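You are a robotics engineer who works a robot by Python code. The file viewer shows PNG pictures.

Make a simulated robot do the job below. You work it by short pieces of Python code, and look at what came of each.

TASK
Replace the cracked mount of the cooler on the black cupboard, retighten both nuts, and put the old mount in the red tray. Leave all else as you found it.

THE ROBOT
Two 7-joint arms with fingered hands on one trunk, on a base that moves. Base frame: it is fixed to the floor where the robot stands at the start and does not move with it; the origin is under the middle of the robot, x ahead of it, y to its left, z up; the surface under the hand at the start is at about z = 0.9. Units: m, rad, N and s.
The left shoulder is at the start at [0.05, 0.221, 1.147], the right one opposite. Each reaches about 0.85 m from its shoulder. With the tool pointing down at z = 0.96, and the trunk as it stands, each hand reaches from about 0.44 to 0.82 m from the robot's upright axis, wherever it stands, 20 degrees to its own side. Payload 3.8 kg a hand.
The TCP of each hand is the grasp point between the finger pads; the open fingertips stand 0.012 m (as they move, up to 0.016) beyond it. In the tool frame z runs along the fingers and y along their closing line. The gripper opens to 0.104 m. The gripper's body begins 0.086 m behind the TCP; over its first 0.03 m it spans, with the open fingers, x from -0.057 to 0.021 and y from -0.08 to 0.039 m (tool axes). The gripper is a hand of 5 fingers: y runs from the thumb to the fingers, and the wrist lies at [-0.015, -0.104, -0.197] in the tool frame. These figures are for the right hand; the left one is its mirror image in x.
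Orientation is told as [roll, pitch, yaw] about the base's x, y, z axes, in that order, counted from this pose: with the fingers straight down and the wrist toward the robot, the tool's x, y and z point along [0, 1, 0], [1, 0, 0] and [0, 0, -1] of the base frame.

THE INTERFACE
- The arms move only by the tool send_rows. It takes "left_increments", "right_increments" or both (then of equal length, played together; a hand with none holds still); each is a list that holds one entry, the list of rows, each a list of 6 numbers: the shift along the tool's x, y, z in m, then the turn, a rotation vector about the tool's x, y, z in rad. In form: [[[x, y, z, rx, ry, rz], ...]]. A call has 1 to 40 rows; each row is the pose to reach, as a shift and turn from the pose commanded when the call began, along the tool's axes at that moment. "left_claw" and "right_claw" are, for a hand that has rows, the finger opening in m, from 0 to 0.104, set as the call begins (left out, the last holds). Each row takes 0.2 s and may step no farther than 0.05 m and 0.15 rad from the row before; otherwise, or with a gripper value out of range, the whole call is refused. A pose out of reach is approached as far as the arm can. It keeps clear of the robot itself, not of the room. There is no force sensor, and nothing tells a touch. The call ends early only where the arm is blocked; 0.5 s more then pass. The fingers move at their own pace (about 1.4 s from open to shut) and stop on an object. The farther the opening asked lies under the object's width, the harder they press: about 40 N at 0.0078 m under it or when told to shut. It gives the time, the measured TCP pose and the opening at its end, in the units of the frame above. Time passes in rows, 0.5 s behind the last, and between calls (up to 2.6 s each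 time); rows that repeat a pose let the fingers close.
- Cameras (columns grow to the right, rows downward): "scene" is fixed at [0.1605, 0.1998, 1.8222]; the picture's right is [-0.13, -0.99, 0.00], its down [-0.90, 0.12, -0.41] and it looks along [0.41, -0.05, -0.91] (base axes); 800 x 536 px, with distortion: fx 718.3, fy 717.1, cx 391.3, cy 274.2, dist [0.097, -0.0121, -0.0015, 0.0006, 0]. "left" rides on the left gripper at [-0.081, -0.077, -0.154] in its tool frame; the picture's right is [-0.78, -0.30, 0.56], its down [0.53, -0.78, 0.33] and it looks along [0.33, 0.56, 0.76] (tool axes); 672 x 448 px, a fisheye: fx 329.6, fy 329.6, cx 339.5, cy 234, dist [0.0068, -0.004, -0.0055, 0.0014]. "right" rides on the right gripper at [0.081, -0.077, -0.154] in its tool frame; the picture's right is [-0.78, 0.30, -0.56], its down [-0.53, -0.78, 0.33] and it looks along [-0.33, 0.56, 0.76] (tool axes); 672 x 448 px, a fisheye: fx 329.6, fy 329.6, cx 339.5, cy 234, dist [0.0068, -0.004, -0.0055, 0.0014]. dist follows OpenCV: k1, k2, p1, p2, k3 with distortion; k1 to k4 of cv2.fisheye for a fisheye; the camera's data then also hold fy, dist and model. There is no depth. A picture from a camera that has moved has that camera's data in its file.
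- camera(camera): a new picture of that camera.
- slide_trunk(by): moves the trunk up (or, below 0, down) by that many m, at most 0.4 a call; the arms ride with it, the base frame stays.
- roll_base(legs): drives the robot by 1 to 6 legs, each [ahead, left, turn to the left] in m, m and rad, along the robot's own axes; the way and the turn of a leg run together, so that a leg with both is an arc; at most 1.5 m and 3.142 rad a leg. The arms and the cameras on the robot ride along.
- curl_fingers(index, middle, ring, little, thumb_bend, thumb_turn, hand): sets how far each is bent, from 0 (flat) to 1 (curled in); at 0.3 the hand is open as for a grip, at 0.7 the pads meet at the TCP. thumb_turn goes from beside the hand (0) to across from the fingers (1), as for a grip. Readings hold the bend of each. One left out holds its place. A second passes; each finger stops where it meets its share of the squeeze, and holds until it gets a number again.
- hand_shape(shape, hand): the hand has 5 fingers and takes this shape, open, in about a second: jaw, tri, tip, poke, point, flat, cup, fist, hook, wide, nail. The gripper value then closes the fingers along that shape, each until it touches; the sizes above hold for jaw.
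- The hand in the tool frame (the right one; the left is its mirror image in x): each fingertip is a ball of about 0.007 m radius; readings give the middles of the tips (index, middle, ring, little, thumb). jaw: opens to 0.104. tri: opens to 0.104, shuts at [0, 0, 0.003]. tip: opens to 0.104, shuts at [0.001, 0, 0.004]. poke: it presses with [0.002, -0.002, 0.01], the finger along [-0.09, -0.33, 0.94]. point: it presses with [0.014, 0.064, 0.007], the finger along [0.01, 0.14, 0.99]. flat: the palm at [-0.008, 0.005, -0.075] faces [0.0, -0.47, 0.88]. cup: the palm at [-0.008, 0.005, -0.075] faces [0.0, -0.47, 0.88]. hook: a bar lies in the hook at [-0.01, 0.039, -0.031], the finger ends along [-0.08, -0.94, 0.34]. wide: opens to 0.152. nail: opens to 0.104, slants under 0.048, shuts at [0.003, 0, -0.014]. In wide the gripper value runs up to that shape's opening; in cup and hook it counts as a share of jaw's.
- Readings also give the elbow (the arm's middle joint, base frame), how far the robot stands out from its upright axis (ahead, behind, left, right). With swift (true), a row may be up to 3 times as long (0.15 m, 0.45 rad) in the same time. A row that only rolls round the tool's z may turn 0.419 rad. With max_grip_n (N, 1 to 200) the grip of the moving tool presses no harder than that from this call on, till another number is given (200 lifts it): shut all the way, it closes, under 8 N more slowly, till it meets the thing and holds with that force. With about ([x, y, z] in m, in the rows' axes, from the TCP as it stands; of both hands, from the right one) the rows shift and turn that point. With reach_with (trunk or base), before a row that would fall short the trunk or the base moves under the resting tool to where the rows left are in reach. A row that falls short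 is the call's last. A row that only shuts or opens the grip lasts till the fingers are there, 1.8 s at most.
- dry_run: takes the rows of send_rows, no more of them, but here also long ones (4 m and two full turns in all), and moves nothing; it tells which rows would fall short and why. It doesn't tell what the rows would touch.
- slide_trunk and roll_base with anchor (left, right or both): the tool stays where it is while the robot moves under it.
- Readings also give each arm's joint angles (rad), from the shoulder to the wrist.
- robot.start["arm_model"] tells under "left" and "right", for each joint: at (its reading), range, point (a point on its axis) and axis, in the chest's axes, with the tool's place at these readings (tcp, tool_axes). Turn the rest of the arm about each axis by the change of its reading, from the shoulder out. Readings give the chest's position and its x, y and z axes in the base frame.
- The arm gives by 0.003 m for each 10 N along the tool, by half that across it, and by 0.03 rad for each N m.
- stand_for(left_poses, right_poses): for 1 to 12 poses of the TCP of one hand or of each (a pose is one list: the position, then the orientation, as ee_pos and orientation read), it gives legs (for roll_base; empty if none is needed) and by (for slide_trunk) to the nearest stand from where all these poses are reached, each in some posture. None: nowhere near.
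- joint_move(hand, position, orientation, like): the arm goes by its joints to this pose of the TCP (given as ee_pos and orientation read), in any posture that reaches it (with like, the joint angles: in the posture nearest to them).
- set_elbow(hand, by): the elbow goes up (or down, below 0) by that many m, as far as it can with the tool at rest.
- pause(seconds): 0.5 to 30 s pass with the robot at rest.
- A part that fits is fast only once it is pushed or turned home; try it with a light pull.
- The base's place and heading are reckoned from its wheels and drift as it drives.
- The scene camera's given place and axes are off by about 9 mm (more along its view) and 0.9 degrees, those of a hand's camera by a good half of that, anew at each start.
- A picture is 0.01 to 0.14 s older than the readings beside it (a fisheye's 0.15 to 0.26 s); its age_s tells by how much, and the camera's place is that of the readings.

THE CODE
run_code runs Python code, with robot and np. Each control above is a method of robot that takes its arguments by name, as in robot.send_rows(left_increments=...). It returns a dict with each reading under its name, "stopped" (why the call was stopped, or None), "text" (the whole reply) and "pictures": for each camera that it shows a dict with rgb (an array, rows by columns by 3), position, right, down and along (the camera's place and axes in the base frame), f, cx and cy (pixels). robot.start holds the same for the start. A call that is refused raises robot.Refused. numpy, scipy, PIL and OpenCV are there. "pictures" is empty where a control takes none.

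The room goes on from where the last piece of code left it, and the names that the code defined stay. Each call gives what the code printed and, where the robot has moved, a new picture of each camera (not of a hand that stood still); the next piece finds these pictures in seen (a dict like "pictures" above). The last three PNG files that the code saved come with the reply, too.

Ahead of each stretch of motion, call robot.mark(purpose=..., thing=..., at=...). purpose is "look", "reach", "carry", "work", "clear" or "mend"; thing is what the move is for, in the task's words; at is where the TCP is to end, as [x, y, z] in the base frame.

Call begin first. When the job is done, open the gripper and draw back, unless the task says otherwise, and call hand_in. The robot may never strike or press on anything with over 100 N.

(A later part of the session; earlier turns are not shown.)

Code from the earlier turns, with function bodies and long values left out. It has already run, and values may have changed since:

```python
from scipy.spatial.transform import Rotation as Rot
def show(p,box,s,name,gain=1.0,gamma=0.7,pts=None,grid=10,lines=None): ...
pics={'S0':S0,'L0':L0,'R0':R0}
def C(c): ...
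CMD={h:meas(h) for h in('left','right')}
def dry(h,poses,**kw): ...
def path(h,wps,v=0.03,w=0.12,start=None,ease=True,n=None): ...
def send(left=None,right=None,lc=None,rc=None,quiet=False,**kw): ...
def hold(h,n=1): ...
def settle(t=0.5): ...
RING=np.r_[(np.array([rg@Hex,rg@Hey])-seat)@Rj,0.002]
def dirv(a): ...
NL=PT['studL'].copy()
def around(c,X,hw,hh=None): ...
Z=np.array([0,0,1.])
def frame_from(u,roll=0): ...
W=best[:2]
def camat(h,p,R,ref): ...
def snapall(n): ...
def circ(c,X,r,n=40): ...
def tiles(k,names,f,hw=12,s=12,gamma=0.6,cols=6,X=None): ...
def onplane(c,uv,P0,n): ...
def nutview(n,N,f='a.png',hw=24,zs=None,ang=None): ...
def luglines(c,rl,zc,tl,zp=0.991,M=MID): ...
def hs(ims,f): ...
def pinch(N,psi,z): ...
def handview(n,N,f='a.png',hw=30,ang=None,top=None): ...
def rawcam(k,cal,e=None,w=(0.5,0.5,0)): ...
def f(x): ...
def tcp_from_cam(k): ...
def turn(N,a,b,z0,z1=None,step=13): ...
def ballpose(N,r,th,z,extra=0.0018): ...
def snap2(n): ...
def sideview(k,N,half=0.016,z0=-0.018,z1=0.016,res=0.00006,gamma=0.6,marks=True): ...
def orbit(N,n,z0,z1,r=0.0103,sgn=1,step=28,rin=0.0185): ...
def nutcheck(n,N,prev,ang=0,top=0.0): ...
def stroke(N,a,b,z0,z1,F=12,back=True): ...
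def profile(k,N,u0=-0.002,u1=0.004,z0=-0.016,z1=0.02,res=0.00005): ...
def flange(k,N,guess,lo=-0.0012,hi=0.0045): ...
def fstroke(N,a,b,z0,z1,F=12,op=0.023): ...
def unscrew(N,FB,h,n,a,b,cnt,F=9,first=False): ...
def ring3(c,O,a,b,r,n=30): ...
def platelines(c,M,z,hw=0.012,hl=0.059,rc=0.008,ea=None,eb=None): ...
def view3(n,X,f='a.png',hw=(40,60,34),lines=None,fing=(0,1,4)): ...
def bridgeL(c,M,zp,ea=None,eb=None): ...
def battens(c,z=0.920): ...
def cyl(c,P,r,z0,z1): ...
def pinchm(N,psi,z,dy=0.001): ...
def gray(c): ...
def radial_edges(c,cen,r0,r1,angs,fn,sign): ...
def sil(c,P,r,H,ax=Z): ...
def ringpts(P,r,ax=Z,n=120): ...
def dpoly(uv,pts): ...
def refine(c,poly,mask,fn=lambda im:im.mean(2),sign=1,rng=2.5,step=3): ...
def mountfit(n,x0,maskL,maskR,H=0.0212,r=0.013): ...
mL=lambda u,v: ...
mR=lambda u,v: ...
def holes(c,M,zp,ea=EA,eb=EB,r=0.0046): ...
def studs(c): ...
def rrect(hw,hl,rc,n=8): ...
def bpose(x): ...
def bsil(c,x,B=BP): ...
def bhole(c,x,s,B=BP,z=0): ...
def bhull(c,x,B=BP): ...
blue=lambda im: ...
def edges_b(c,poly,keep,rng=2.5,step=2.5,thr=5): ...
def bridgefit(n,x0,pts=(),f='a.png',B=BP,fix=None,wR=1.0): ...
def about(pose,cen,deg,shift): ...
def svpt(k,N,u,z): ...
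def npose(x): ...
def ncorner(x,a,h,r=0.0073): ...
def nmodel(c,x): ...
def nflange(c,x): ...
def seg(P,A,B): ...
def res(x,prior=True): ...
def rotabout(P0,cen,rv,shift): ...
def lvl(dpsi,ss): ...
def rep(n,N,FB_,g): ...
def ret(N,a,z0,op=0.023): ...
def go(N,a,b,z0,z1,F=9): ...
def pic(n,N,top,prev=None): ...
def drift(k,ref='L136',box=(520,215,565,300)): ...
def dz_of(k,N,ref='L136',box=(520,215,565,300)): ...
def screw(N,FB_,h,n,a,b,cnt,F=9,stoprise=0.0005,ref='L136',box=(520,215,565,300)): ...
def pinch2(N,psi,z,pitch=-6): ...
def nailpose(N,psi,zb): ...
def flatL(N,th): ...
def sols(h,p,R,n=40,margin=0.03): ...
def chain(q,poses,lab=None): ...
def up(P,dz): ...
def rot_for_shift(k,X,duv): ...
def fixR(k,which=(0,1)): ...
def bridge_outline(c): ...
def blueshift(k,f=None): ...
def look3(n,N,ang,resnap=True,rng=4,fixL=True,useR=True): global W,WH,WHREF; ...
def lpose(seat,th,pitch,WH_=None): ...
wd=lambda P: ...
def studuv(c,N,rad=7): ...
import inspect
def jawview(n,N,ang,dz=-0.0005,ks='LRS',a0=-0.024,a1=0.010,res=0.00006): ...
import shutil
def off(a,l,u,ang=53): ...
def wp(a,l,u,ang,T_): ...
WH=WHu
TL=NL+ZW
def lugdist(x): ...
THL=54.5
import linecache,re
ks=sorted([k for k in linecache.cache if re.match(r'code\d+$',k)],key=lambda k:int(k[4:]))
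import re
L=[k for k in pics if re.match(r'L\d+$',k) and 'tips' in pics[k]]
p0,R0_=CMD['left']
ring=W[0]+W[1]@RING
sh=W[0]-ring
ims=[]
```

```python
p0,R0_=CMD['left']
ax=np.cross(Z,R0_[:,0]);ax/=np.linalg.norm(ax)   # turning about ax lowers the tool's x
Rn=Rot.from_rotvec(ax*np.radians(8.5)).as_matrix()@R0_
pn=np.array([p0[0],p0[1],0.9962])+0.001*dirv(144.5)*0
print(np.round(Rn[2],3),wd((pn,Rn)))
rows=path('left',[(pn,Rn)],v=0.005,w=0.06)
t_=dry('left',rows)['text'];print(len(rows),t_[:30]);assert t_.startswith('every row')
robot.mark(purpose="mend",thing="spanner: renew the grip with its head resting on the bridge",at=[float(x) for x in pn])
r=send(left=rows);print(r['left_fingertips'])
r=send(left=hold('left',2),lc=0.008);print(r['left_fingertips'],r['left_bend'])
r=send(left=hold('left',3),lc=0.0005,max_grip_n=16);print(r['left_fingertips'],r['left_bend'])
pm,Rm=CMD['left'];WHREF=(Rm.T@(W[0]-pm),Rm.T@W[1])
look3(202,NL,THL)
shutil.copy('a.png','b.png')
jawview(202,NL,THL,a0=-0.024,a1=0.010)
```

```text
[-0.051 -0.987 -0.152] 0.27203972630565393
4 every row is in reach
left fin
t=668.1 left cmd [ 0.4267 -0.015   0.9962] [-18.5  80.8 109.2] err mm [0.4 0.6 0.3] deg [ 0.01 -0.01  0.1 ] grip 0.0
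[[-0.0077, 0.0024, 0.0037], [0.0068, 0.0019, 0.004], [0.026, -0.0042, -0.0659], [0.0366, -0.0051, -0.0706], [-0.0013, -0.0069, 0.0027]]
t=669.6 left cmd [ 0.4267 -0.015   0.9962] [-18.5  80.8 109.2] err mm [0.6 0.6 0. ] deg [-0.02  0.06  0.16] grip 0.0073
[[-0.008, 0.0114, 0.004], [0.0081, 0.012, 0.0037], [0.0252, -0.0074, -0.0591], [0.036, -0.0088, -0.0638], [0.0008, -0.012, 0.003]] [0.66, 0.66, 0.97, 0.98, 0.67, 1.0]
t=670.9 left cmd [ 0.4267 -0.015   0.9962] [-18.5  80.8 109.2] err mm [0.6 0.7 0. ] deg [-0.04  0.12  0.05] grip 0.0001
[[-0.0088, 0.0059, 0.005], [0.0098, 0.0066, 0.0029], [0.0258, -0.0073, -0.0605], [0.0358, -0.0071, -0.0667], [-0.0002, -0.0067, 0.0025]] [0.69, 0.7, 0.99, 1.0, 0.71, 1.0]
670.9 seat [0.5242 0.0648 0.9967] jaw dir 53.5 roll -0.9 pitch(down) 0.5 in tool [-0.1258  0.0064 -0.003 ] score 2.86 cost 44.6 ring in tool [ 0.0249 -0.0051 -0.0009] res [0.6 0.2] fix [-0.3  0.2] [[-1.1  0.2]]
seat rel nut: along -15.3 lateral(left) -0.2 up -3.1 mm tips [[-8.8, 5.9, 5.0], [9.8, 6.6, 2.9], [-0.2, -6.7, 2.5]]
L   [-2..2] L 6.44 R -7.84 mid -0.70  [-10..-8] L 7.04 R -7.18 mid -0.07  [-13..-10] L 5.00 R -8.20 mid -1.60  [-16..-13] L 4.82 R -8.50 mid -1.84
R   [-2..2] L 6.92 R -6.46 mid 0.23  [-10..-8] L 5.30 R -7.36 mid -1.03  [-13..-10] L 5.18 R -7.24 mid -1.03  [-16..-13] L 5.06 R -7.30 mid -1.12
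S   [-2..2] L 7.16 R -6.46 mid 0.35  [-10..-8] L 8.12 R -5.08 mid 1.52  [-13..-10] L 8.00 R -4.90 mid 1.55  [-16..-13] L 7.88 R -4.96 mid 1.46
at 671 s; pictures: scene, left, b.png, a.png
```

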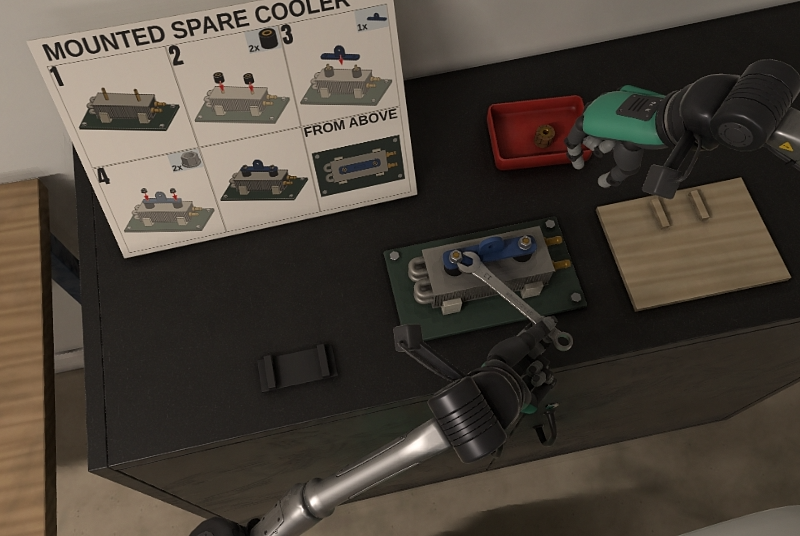

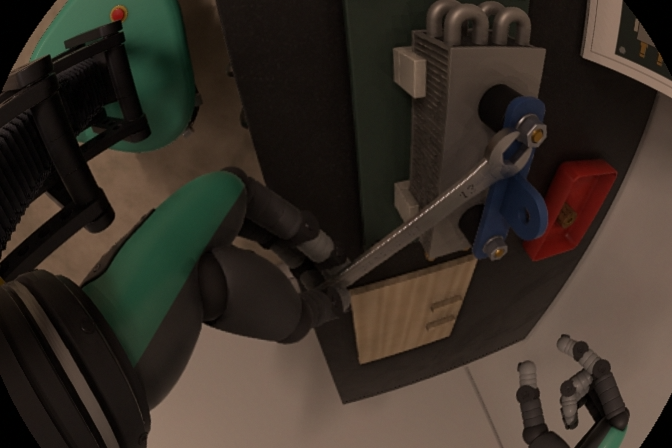

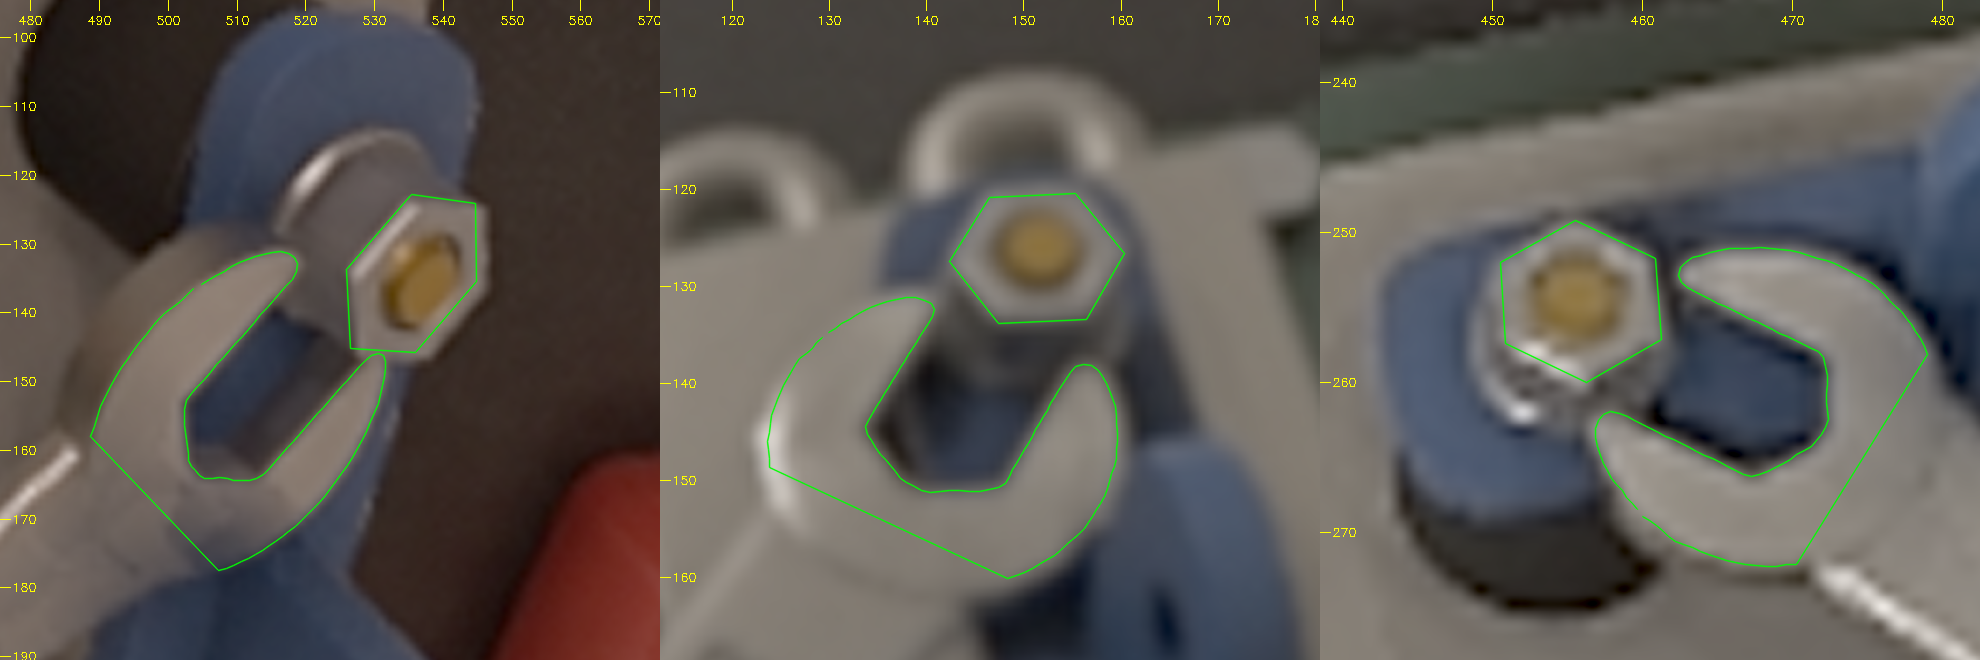

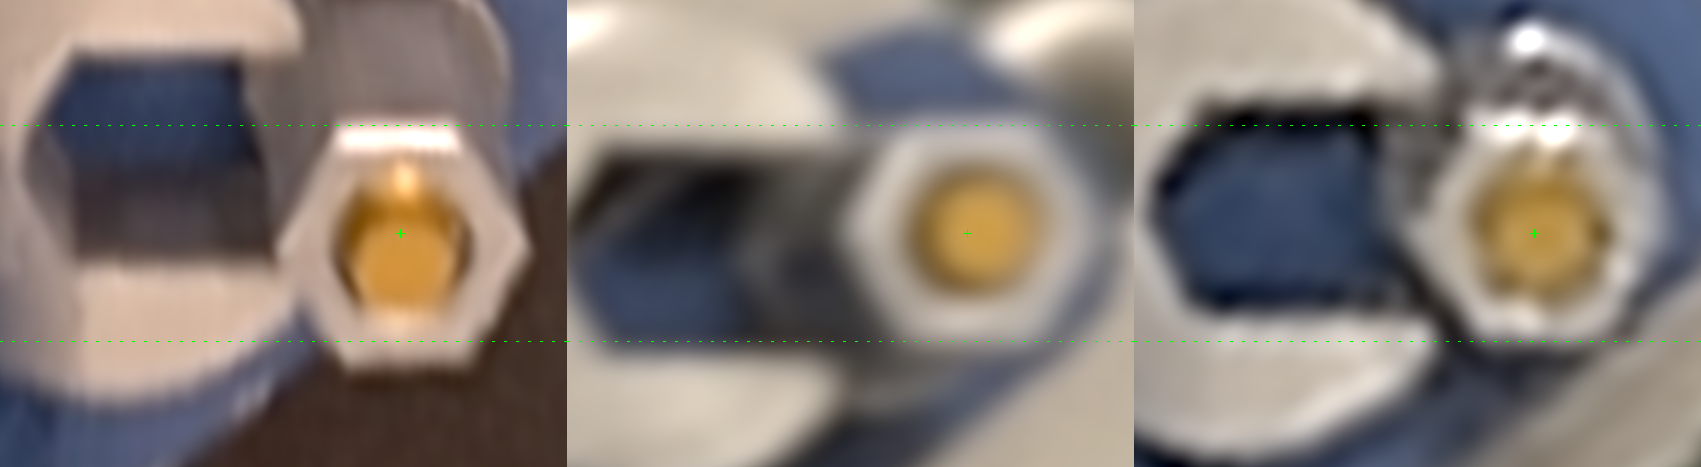

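```python
WHREF=WH
p0,R0_=CMD['left']
ax=np.cross(Z,R0_[:,0]);ax/=np.linalg.norm(ax)
Rn=Rot.from_rotvec(ax*np.radians(2.5)).as_matrix()@R0_
pn=p0+0.0015*Z+0.00025*dirv(THL+90)-0.0003*dirv(THL)
print(np.round(pn+Rn@WH[0]-W[0],4),wd((pn,Rn)))
rows=path('left',[(pn,Rn)],n=3)
robot.mark(purpose="carry",thing="spanner onto the left nut",at=[float(x) for x in pn])
r=send(left=rows)
look3(203,NL,THL)
shutil.copy('a.png','b.png')
jawview(203,NL,THL,a0=-0.024,a1=0.010)
```

```text
[-0.0005 -0.0002  0.007 ] 0.2689689418593429
t=671.8 left cmd [ 0.4263 -0.0151  0.9977] [-32.   79.7  96. ] err mm [ 1.5  0.2 -0.7] deg [-0.1   0.13  0.1 ] grip 0.0001
671.8 seat [0.5251 0.0629 0.9982] jaw dir 53.2 roll -0.0 pitch(down) -0.7 in tool [-1.252e-01  1.150e-02  1.000e-04] score 2.93 cost 126.5 ring in tool [ 0.0252 -0.0032  0.0007] res [0.4 0.1] fix [2.3 2.2] [[-1.1  0.2]]
seat rel nut: along -16.4 lateral(left) -2.0 up -1.6 mm tips [[-8.8, 5.9, 5.0], [9.8, 6.6, 2.9], [-0.2, -6.7, 2.5]]
L   [-2..2] L 6.56 R -7.66 mid -0.55  [-10..-8] L 6.80 R -5.80 mid 0.50  [-13..-10] L 7.04 R -5.62 mid 0.71  [-16..-13] L 6.98 R -5.68 mid 0.65
R   [-2..2] L 6.98 R -6.52 mid 0.23  [-10..-8] L 4.82 R -8.50 mid -1.84  [-13..-10] L 4.82 R -8.50 mid -1.84  [-16..-13] L 4.82 R -8.50 mid -1.84
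S   [-2..2] L 7.16 R -6.52 mid 0.32  [-10..-8] L 8.48 R -7.06 mid 0.71  [-13..-10] L 4.82 R -6.88 mid -1.03  [-16..-13] L 4.82 R -8.50 mid -1.84
at 672 s; pictures: scene, left, b.png, a.png
```

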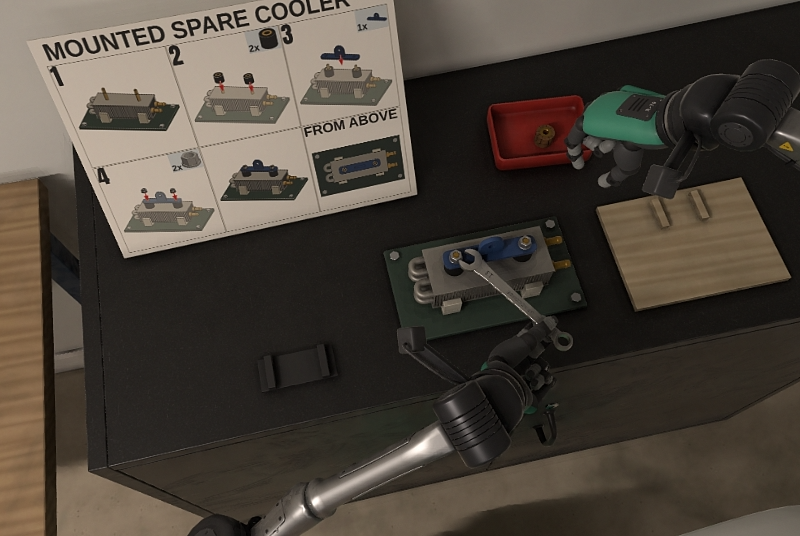

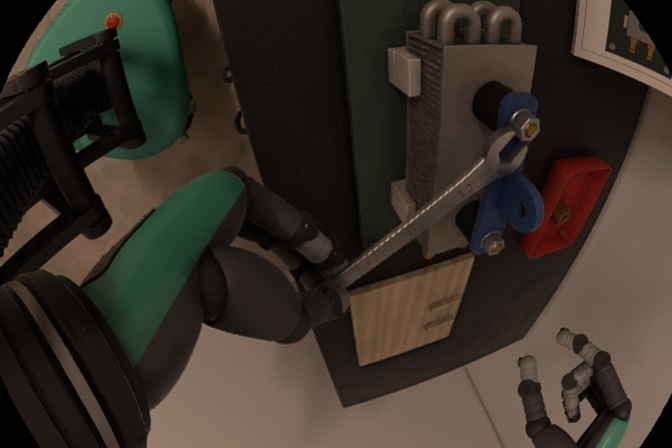

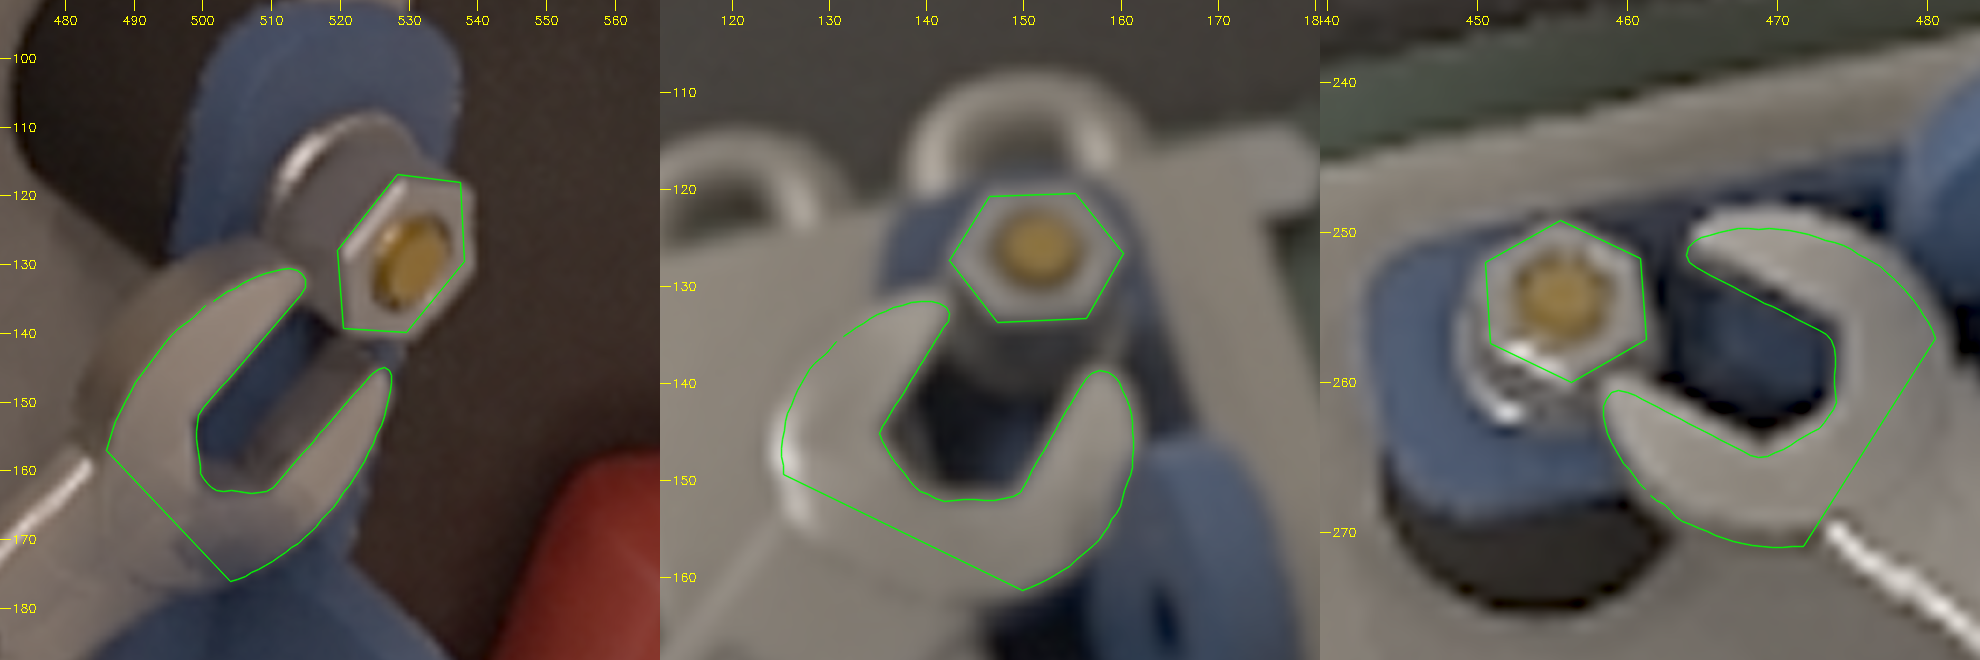

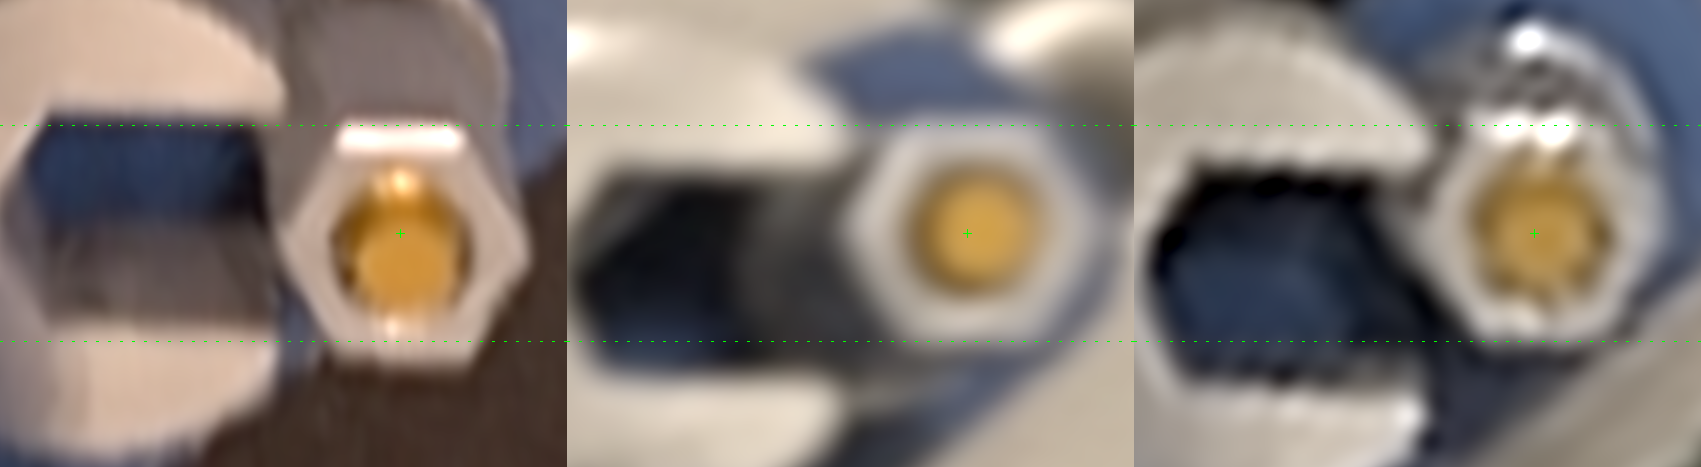

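```python
WHREF=WH
settle(0.5)
look3(204,NL,THL)
shutil.copy('a.png','b.png')
jawview(204,NL,THL,a0=-0.024,a1=0.010)
```

```text
672.3 seat [0.5231 0.0654 1.0109] jaw dir 54.5 roll -1.2 pitch(down) -5.3 in tool [-0.1264 -0.0005 -0.0051] score 2.91 cost 70.7 ring in tool [ 0.0246 -0.0037  0.0006] res [0.1 0. ] fix [-0.1  0.6] [[-1.7  0. ]]
seat rel nut: along -15.5 lateral(left) 1.1 up 11.1 mm tips [[-11.2, 5.4, 4.2], [9.3, 6.1, 4.2], [-0.2, -6.7, 2.5]]
L   [-2..2] L 6.44 R -7.84 mid -0.70  [-10..-8] L 7.64 R -6.88 mid 0.38  [-13..-10] L 8.24 R -6.64 mid 0.80  [-16..-13] L 8.48 R -6.22 mid 1.13
R   [-2..2] L 6.56 R -8.50 mid -0.97  [-10..-8] L 5.54 R -5.56 mid -0.01  [-13..-10] L 6.86 R -5.62 mid 0.62  [-16..-13] L 7.34 R -7.66 mid -0.16
S   [-2..2] L 7.16 R -6.46 mid 0.35  [-10..-8] L 5.42 R -7.96 mid -1.27  [-13..-10] L 5.60 R -8.02 mid -1.21  [-16..-13] L 5.42 R -7.78 mid -1.18
at 672 s; pictures: scene, b.png, a.png
```

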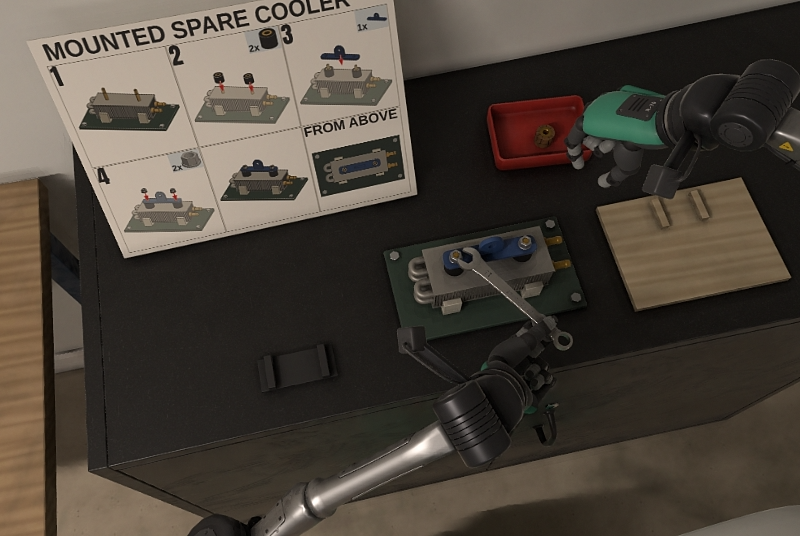

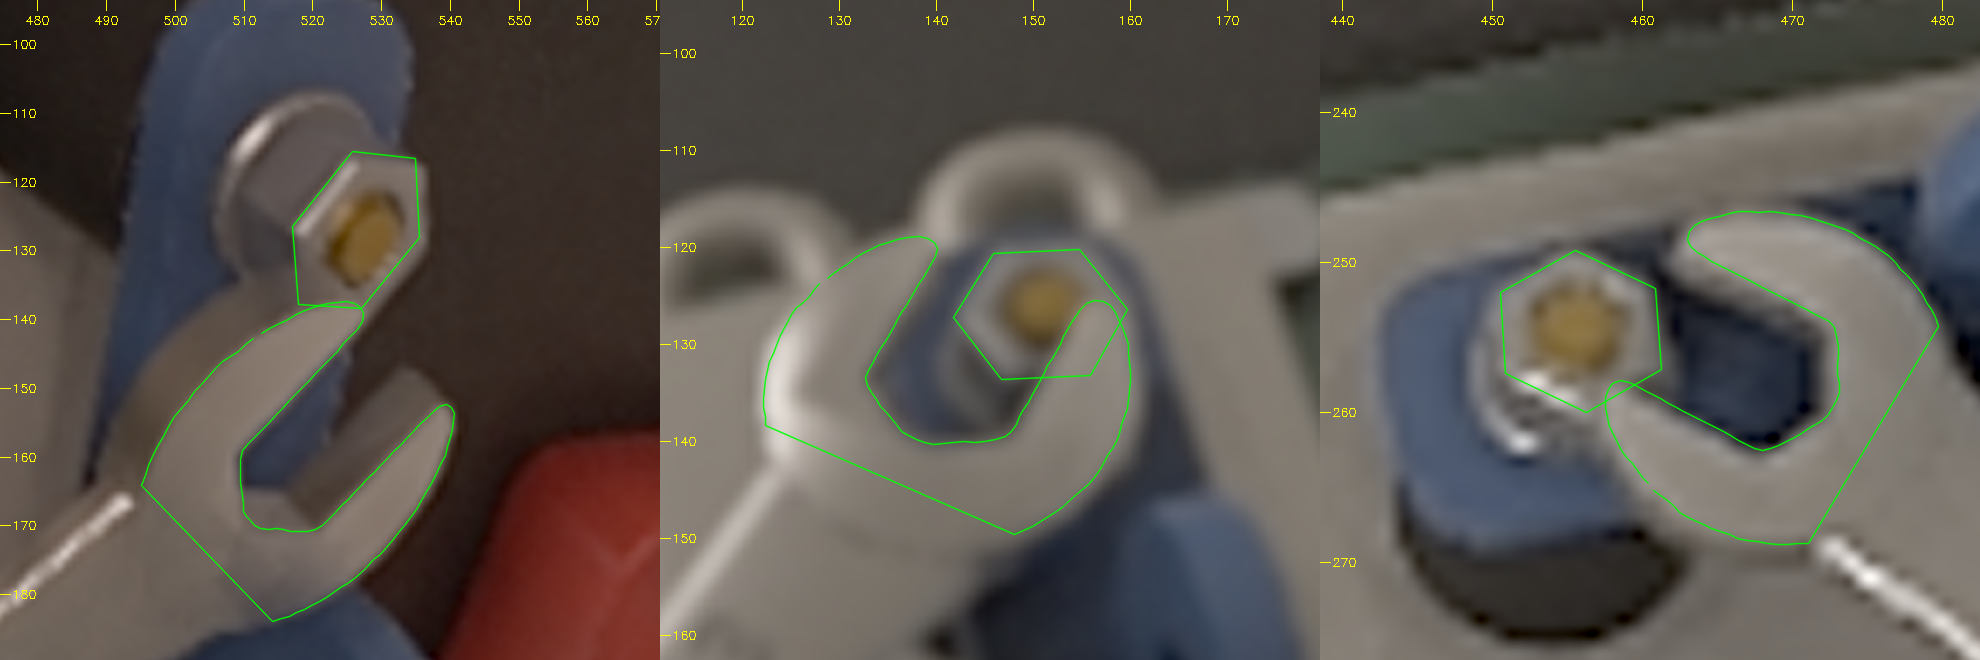

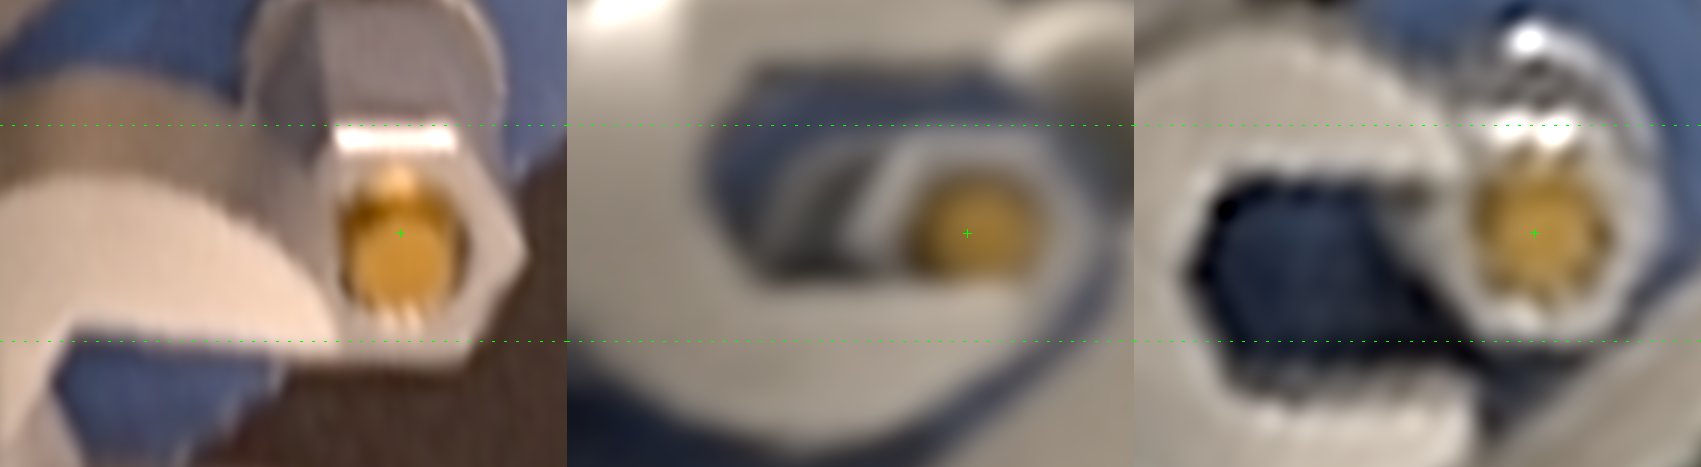

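```python
WHREF=WH
settle(1.0)
look3(205,NL,THL)
```

```text
673.3 seat [0.5231 0.0654 1.0109] jaw dir 54.4 roll -1.2 pitch(down) -5.2 in tool [-0.1264 -0.0005 -0.0051] score 2.92 cost 72.9 ring in tool [ 0.0246 -0.0038  0.0003] res [0.3 0.1] fix [-0.1  0.8] [[-1.7  0. ]]
seat rel nut: along -15.5 lateral(left) 1.1 up 11.0 mm tips [[-11.2, 5.4, 4.2], [9.3, 6.1, 4.2], [-0.2, -6.7, 2.5]]
at 673 s; pictures: scene, a.png
```

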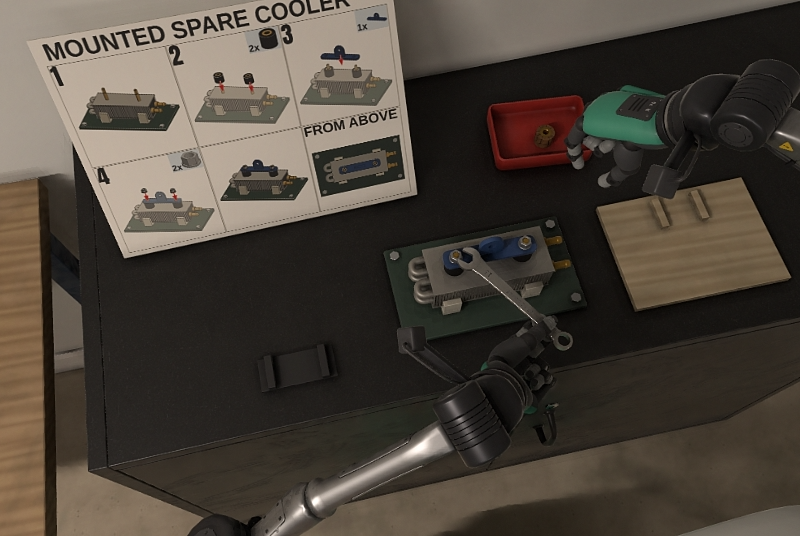

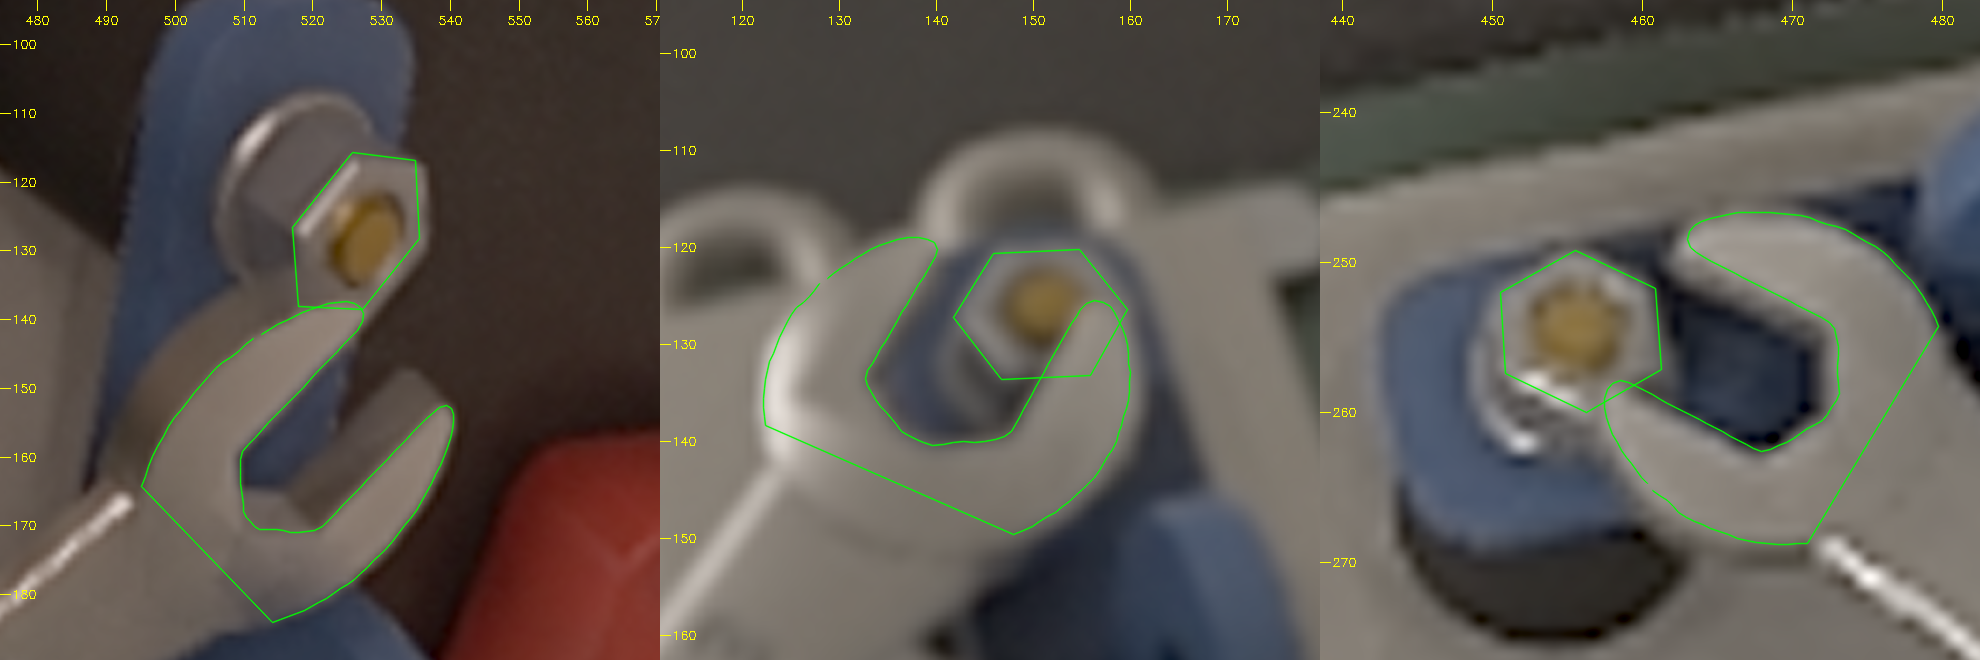

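```python
WHREF=WH
rows=path('left',[wp(-15.6,0.0,1.0,THL,TL)],v=0.005,w=0.03)
t_=dry('left',rows)['text'];print(len(rows),t_[:30],wd(rows[-1]));assert t_.startswith('every row')
r=send(left=rows+[rows[-1]])
look3(206,NL,THL)
shutil.copy('a.png','b.png')
jawview(206,NL,THL,a0=-0.024,a1=0.010)
```

```text
5 every row is in reach
left fin 0.277353779130884
t=674.7 left cmd [ 0.4269 -0.0165  0.9992] [ -0.9  80.2 126.8] err mm [ 0.5  0.4 -0.1] deg [ 0.27 -0.03 -0.11] grip 0.0001
674.7 seat [0.5233 0.0632 0.9971] jaw dir 54.3 roll -0.1 pitch(down) 1.8 in tool [-0.1251  0.003  -0.0037] score 2.93 cost 61.6 ring in tool [ 0.0258 -0.0048  0.0004] res [-0.2 -0.3] fix [-0.8  0.1] [[-1.1  0.3]]
seat rel nut: along -17.1 lateral(left) -0.4 up -2.7 mm tips [[-7.1, 5.9, 3.0], [9.3, 6.1, 4.2], [-0.2, -6.7, 2.5]]
L   [-2..2] L 6.56 R -7.84 mid -0.64  [-10..-8] L 4.94 R -6.28 mid -0.67  [-13..-10] L 8.24 R -7.66 mid 0.29  [-16..-13] L 8.48 R -8.50 mid -0.01
R   [-2..2] L 6.92 R -6.58 mid 0.17  [-10..-8] L 4.82 R -7.72 mid -1.45  [-13..-10] L 5.18 R -7.42 mid -1.12  [-16..-13] L 5.06 R -7.36 mid -1.15
S   [-2..2] L 7.22 R -6.46 mid 0.38  [-10..-8] L 8.18 R -5.02 mid 1.58  [-13..-10] L 8.00 R -4.90 mid 1.55  [-16..-13] L 7.88 R -4.96 mid 1.46
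at 675 s; pictures: scene, left, b.png, a.png
```

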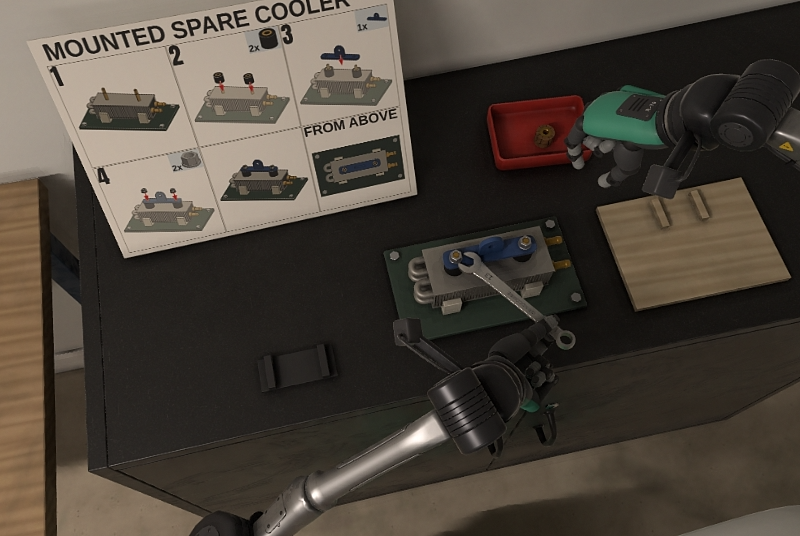

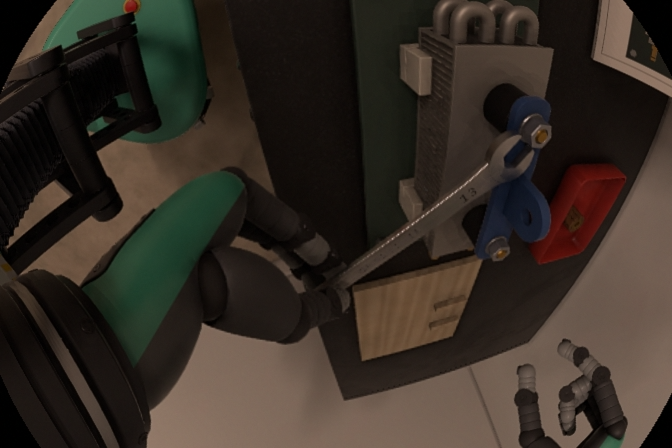

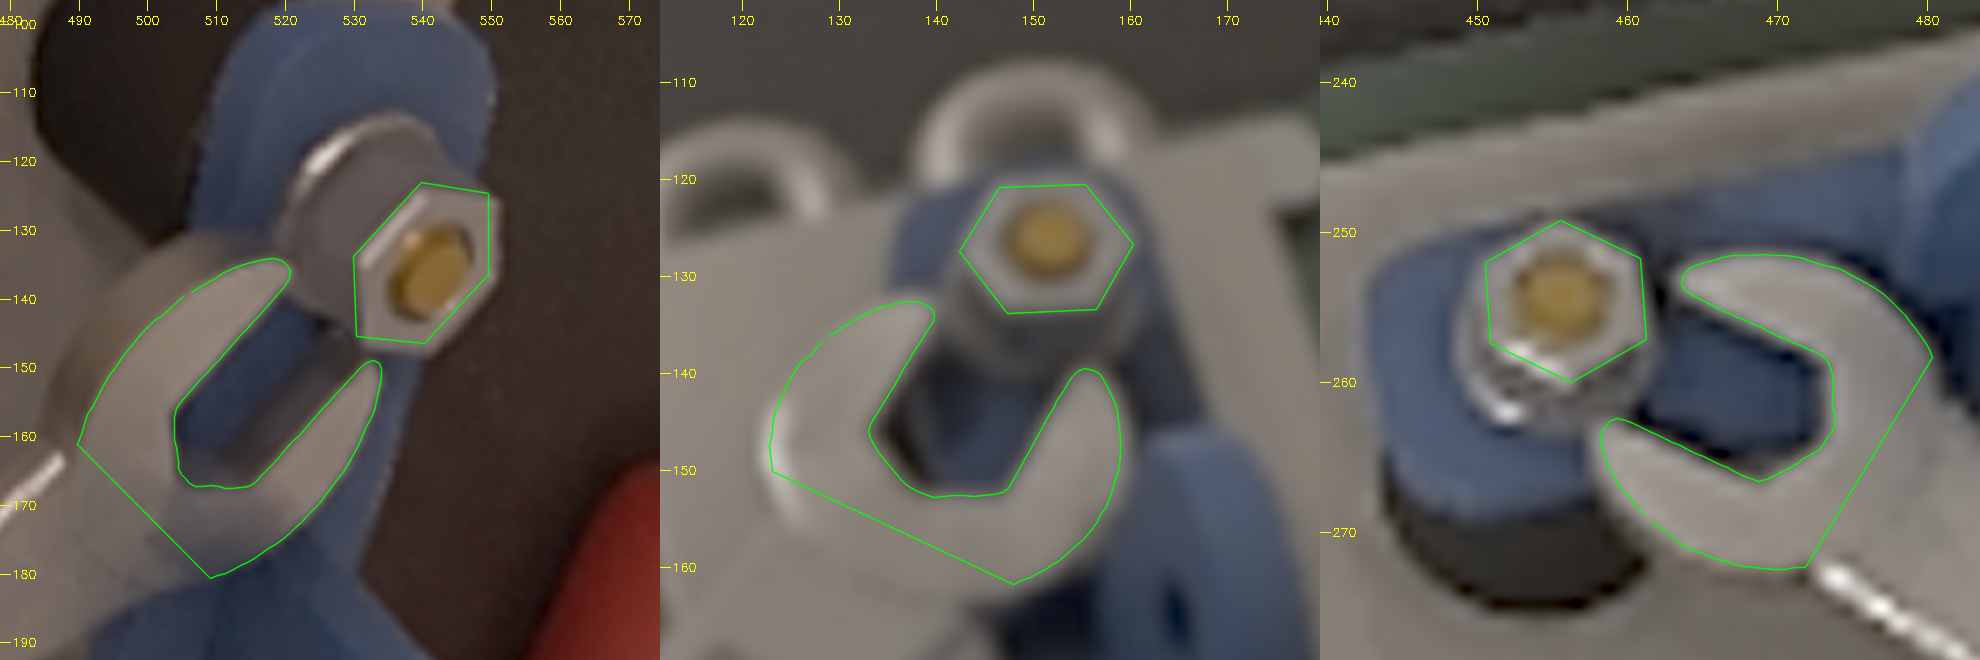

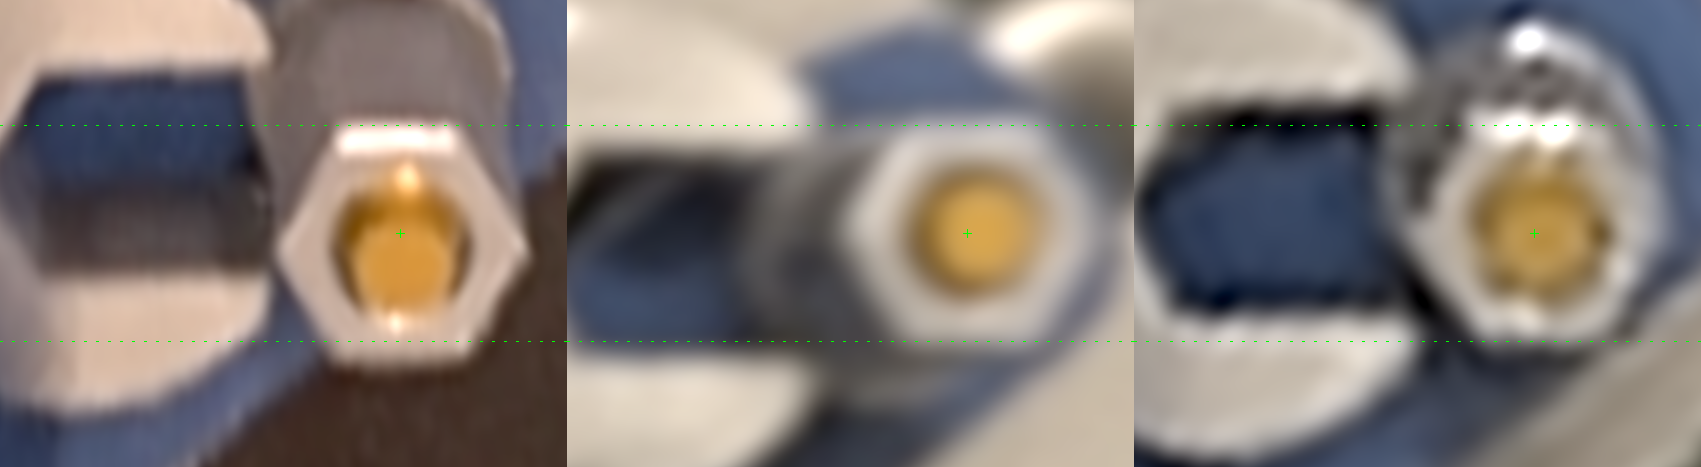

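```python
WHREF=WH
p0,R0_=CMD['left']
ax=np.cross(Z,R0_[:,0]);ax/=np.linalg.norm(ax)
Rn=Rot.from_rotvec(ax*np.radians(1.8)).as_matrix()@R0_
tgt=TL-0.0160*dirv(THL)+0.0001*dirv(THL+90)+0.0013*Z
pn=tgt-Rn@WH[0];print(np.round(pn-p0,4))
rows=path('left',[(pn,Rn)],n=7)
r=send(left=rows+[rows[-1]]*2)
look3(207,NL,THL)
shutil.copy('a.png','b.png')
jawview(207,NL,THL,a0=-0.024,a1=0.010)
```

```text
[0.0003 0.0012 0.    ]
t=676.6 left cmd [ 0.4271 -0.0153  0.9992] [-11.4  80.1 116.5] err mm [ 0.3 -0.8 -0.1] deg [-0.15  0.07 -0.12] grip 0.0001
676.6 seat [0.5241 0.0638 0.9991] jaw dir 54.2 roll -0.8 pitch(down) 0.7 in tool [-0.125   0.0048 -0.0025] score 2.94 cost 56.5 ring in tool [ 0.0258 -0.0048  0.001 ] res [0.6 0.1] fix [-1.2 -0.6] [[-1.2  0.1]]
seat rel nut: along -16.2 lateral(left) -0.7 up -0.7 mm tips [[-9.0, 5.7, 5.2], [9.3, 6.1, 4.2], [-0.2, -6.7, 2.5]]
L   [-2..2] L 6.38 R -7.90 mid -0.76  [-10..-8] L 7.28 R -5.68 mid 0.80  [-13..-10] L 7.34 R -5.74 mid 0.80  [-16..-13] L 7.40 R -5.62 mid 0.89
R   [-2..2] L 6.92 R -6.40 mid 0.26  [-10..-8] L 5.24 R -7.24 mid -1.00  [-13..-10] L 5.30 R -7.18 mid -0.94  [-16..-13] L 5.18 R -7.18 mid -1.00
S   [-2..2] L 7.16 R -6.46 mid 0.35  [-10..-8] L 6.98 R -6.22 mid 0.38  [-13..-10] L 6.92 R -6.04 mid 0.44  [-16..-13] L 6.92 R -6.16 mid 0.38
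at 677 s; pictures: scene, left, b.png, a.png
```

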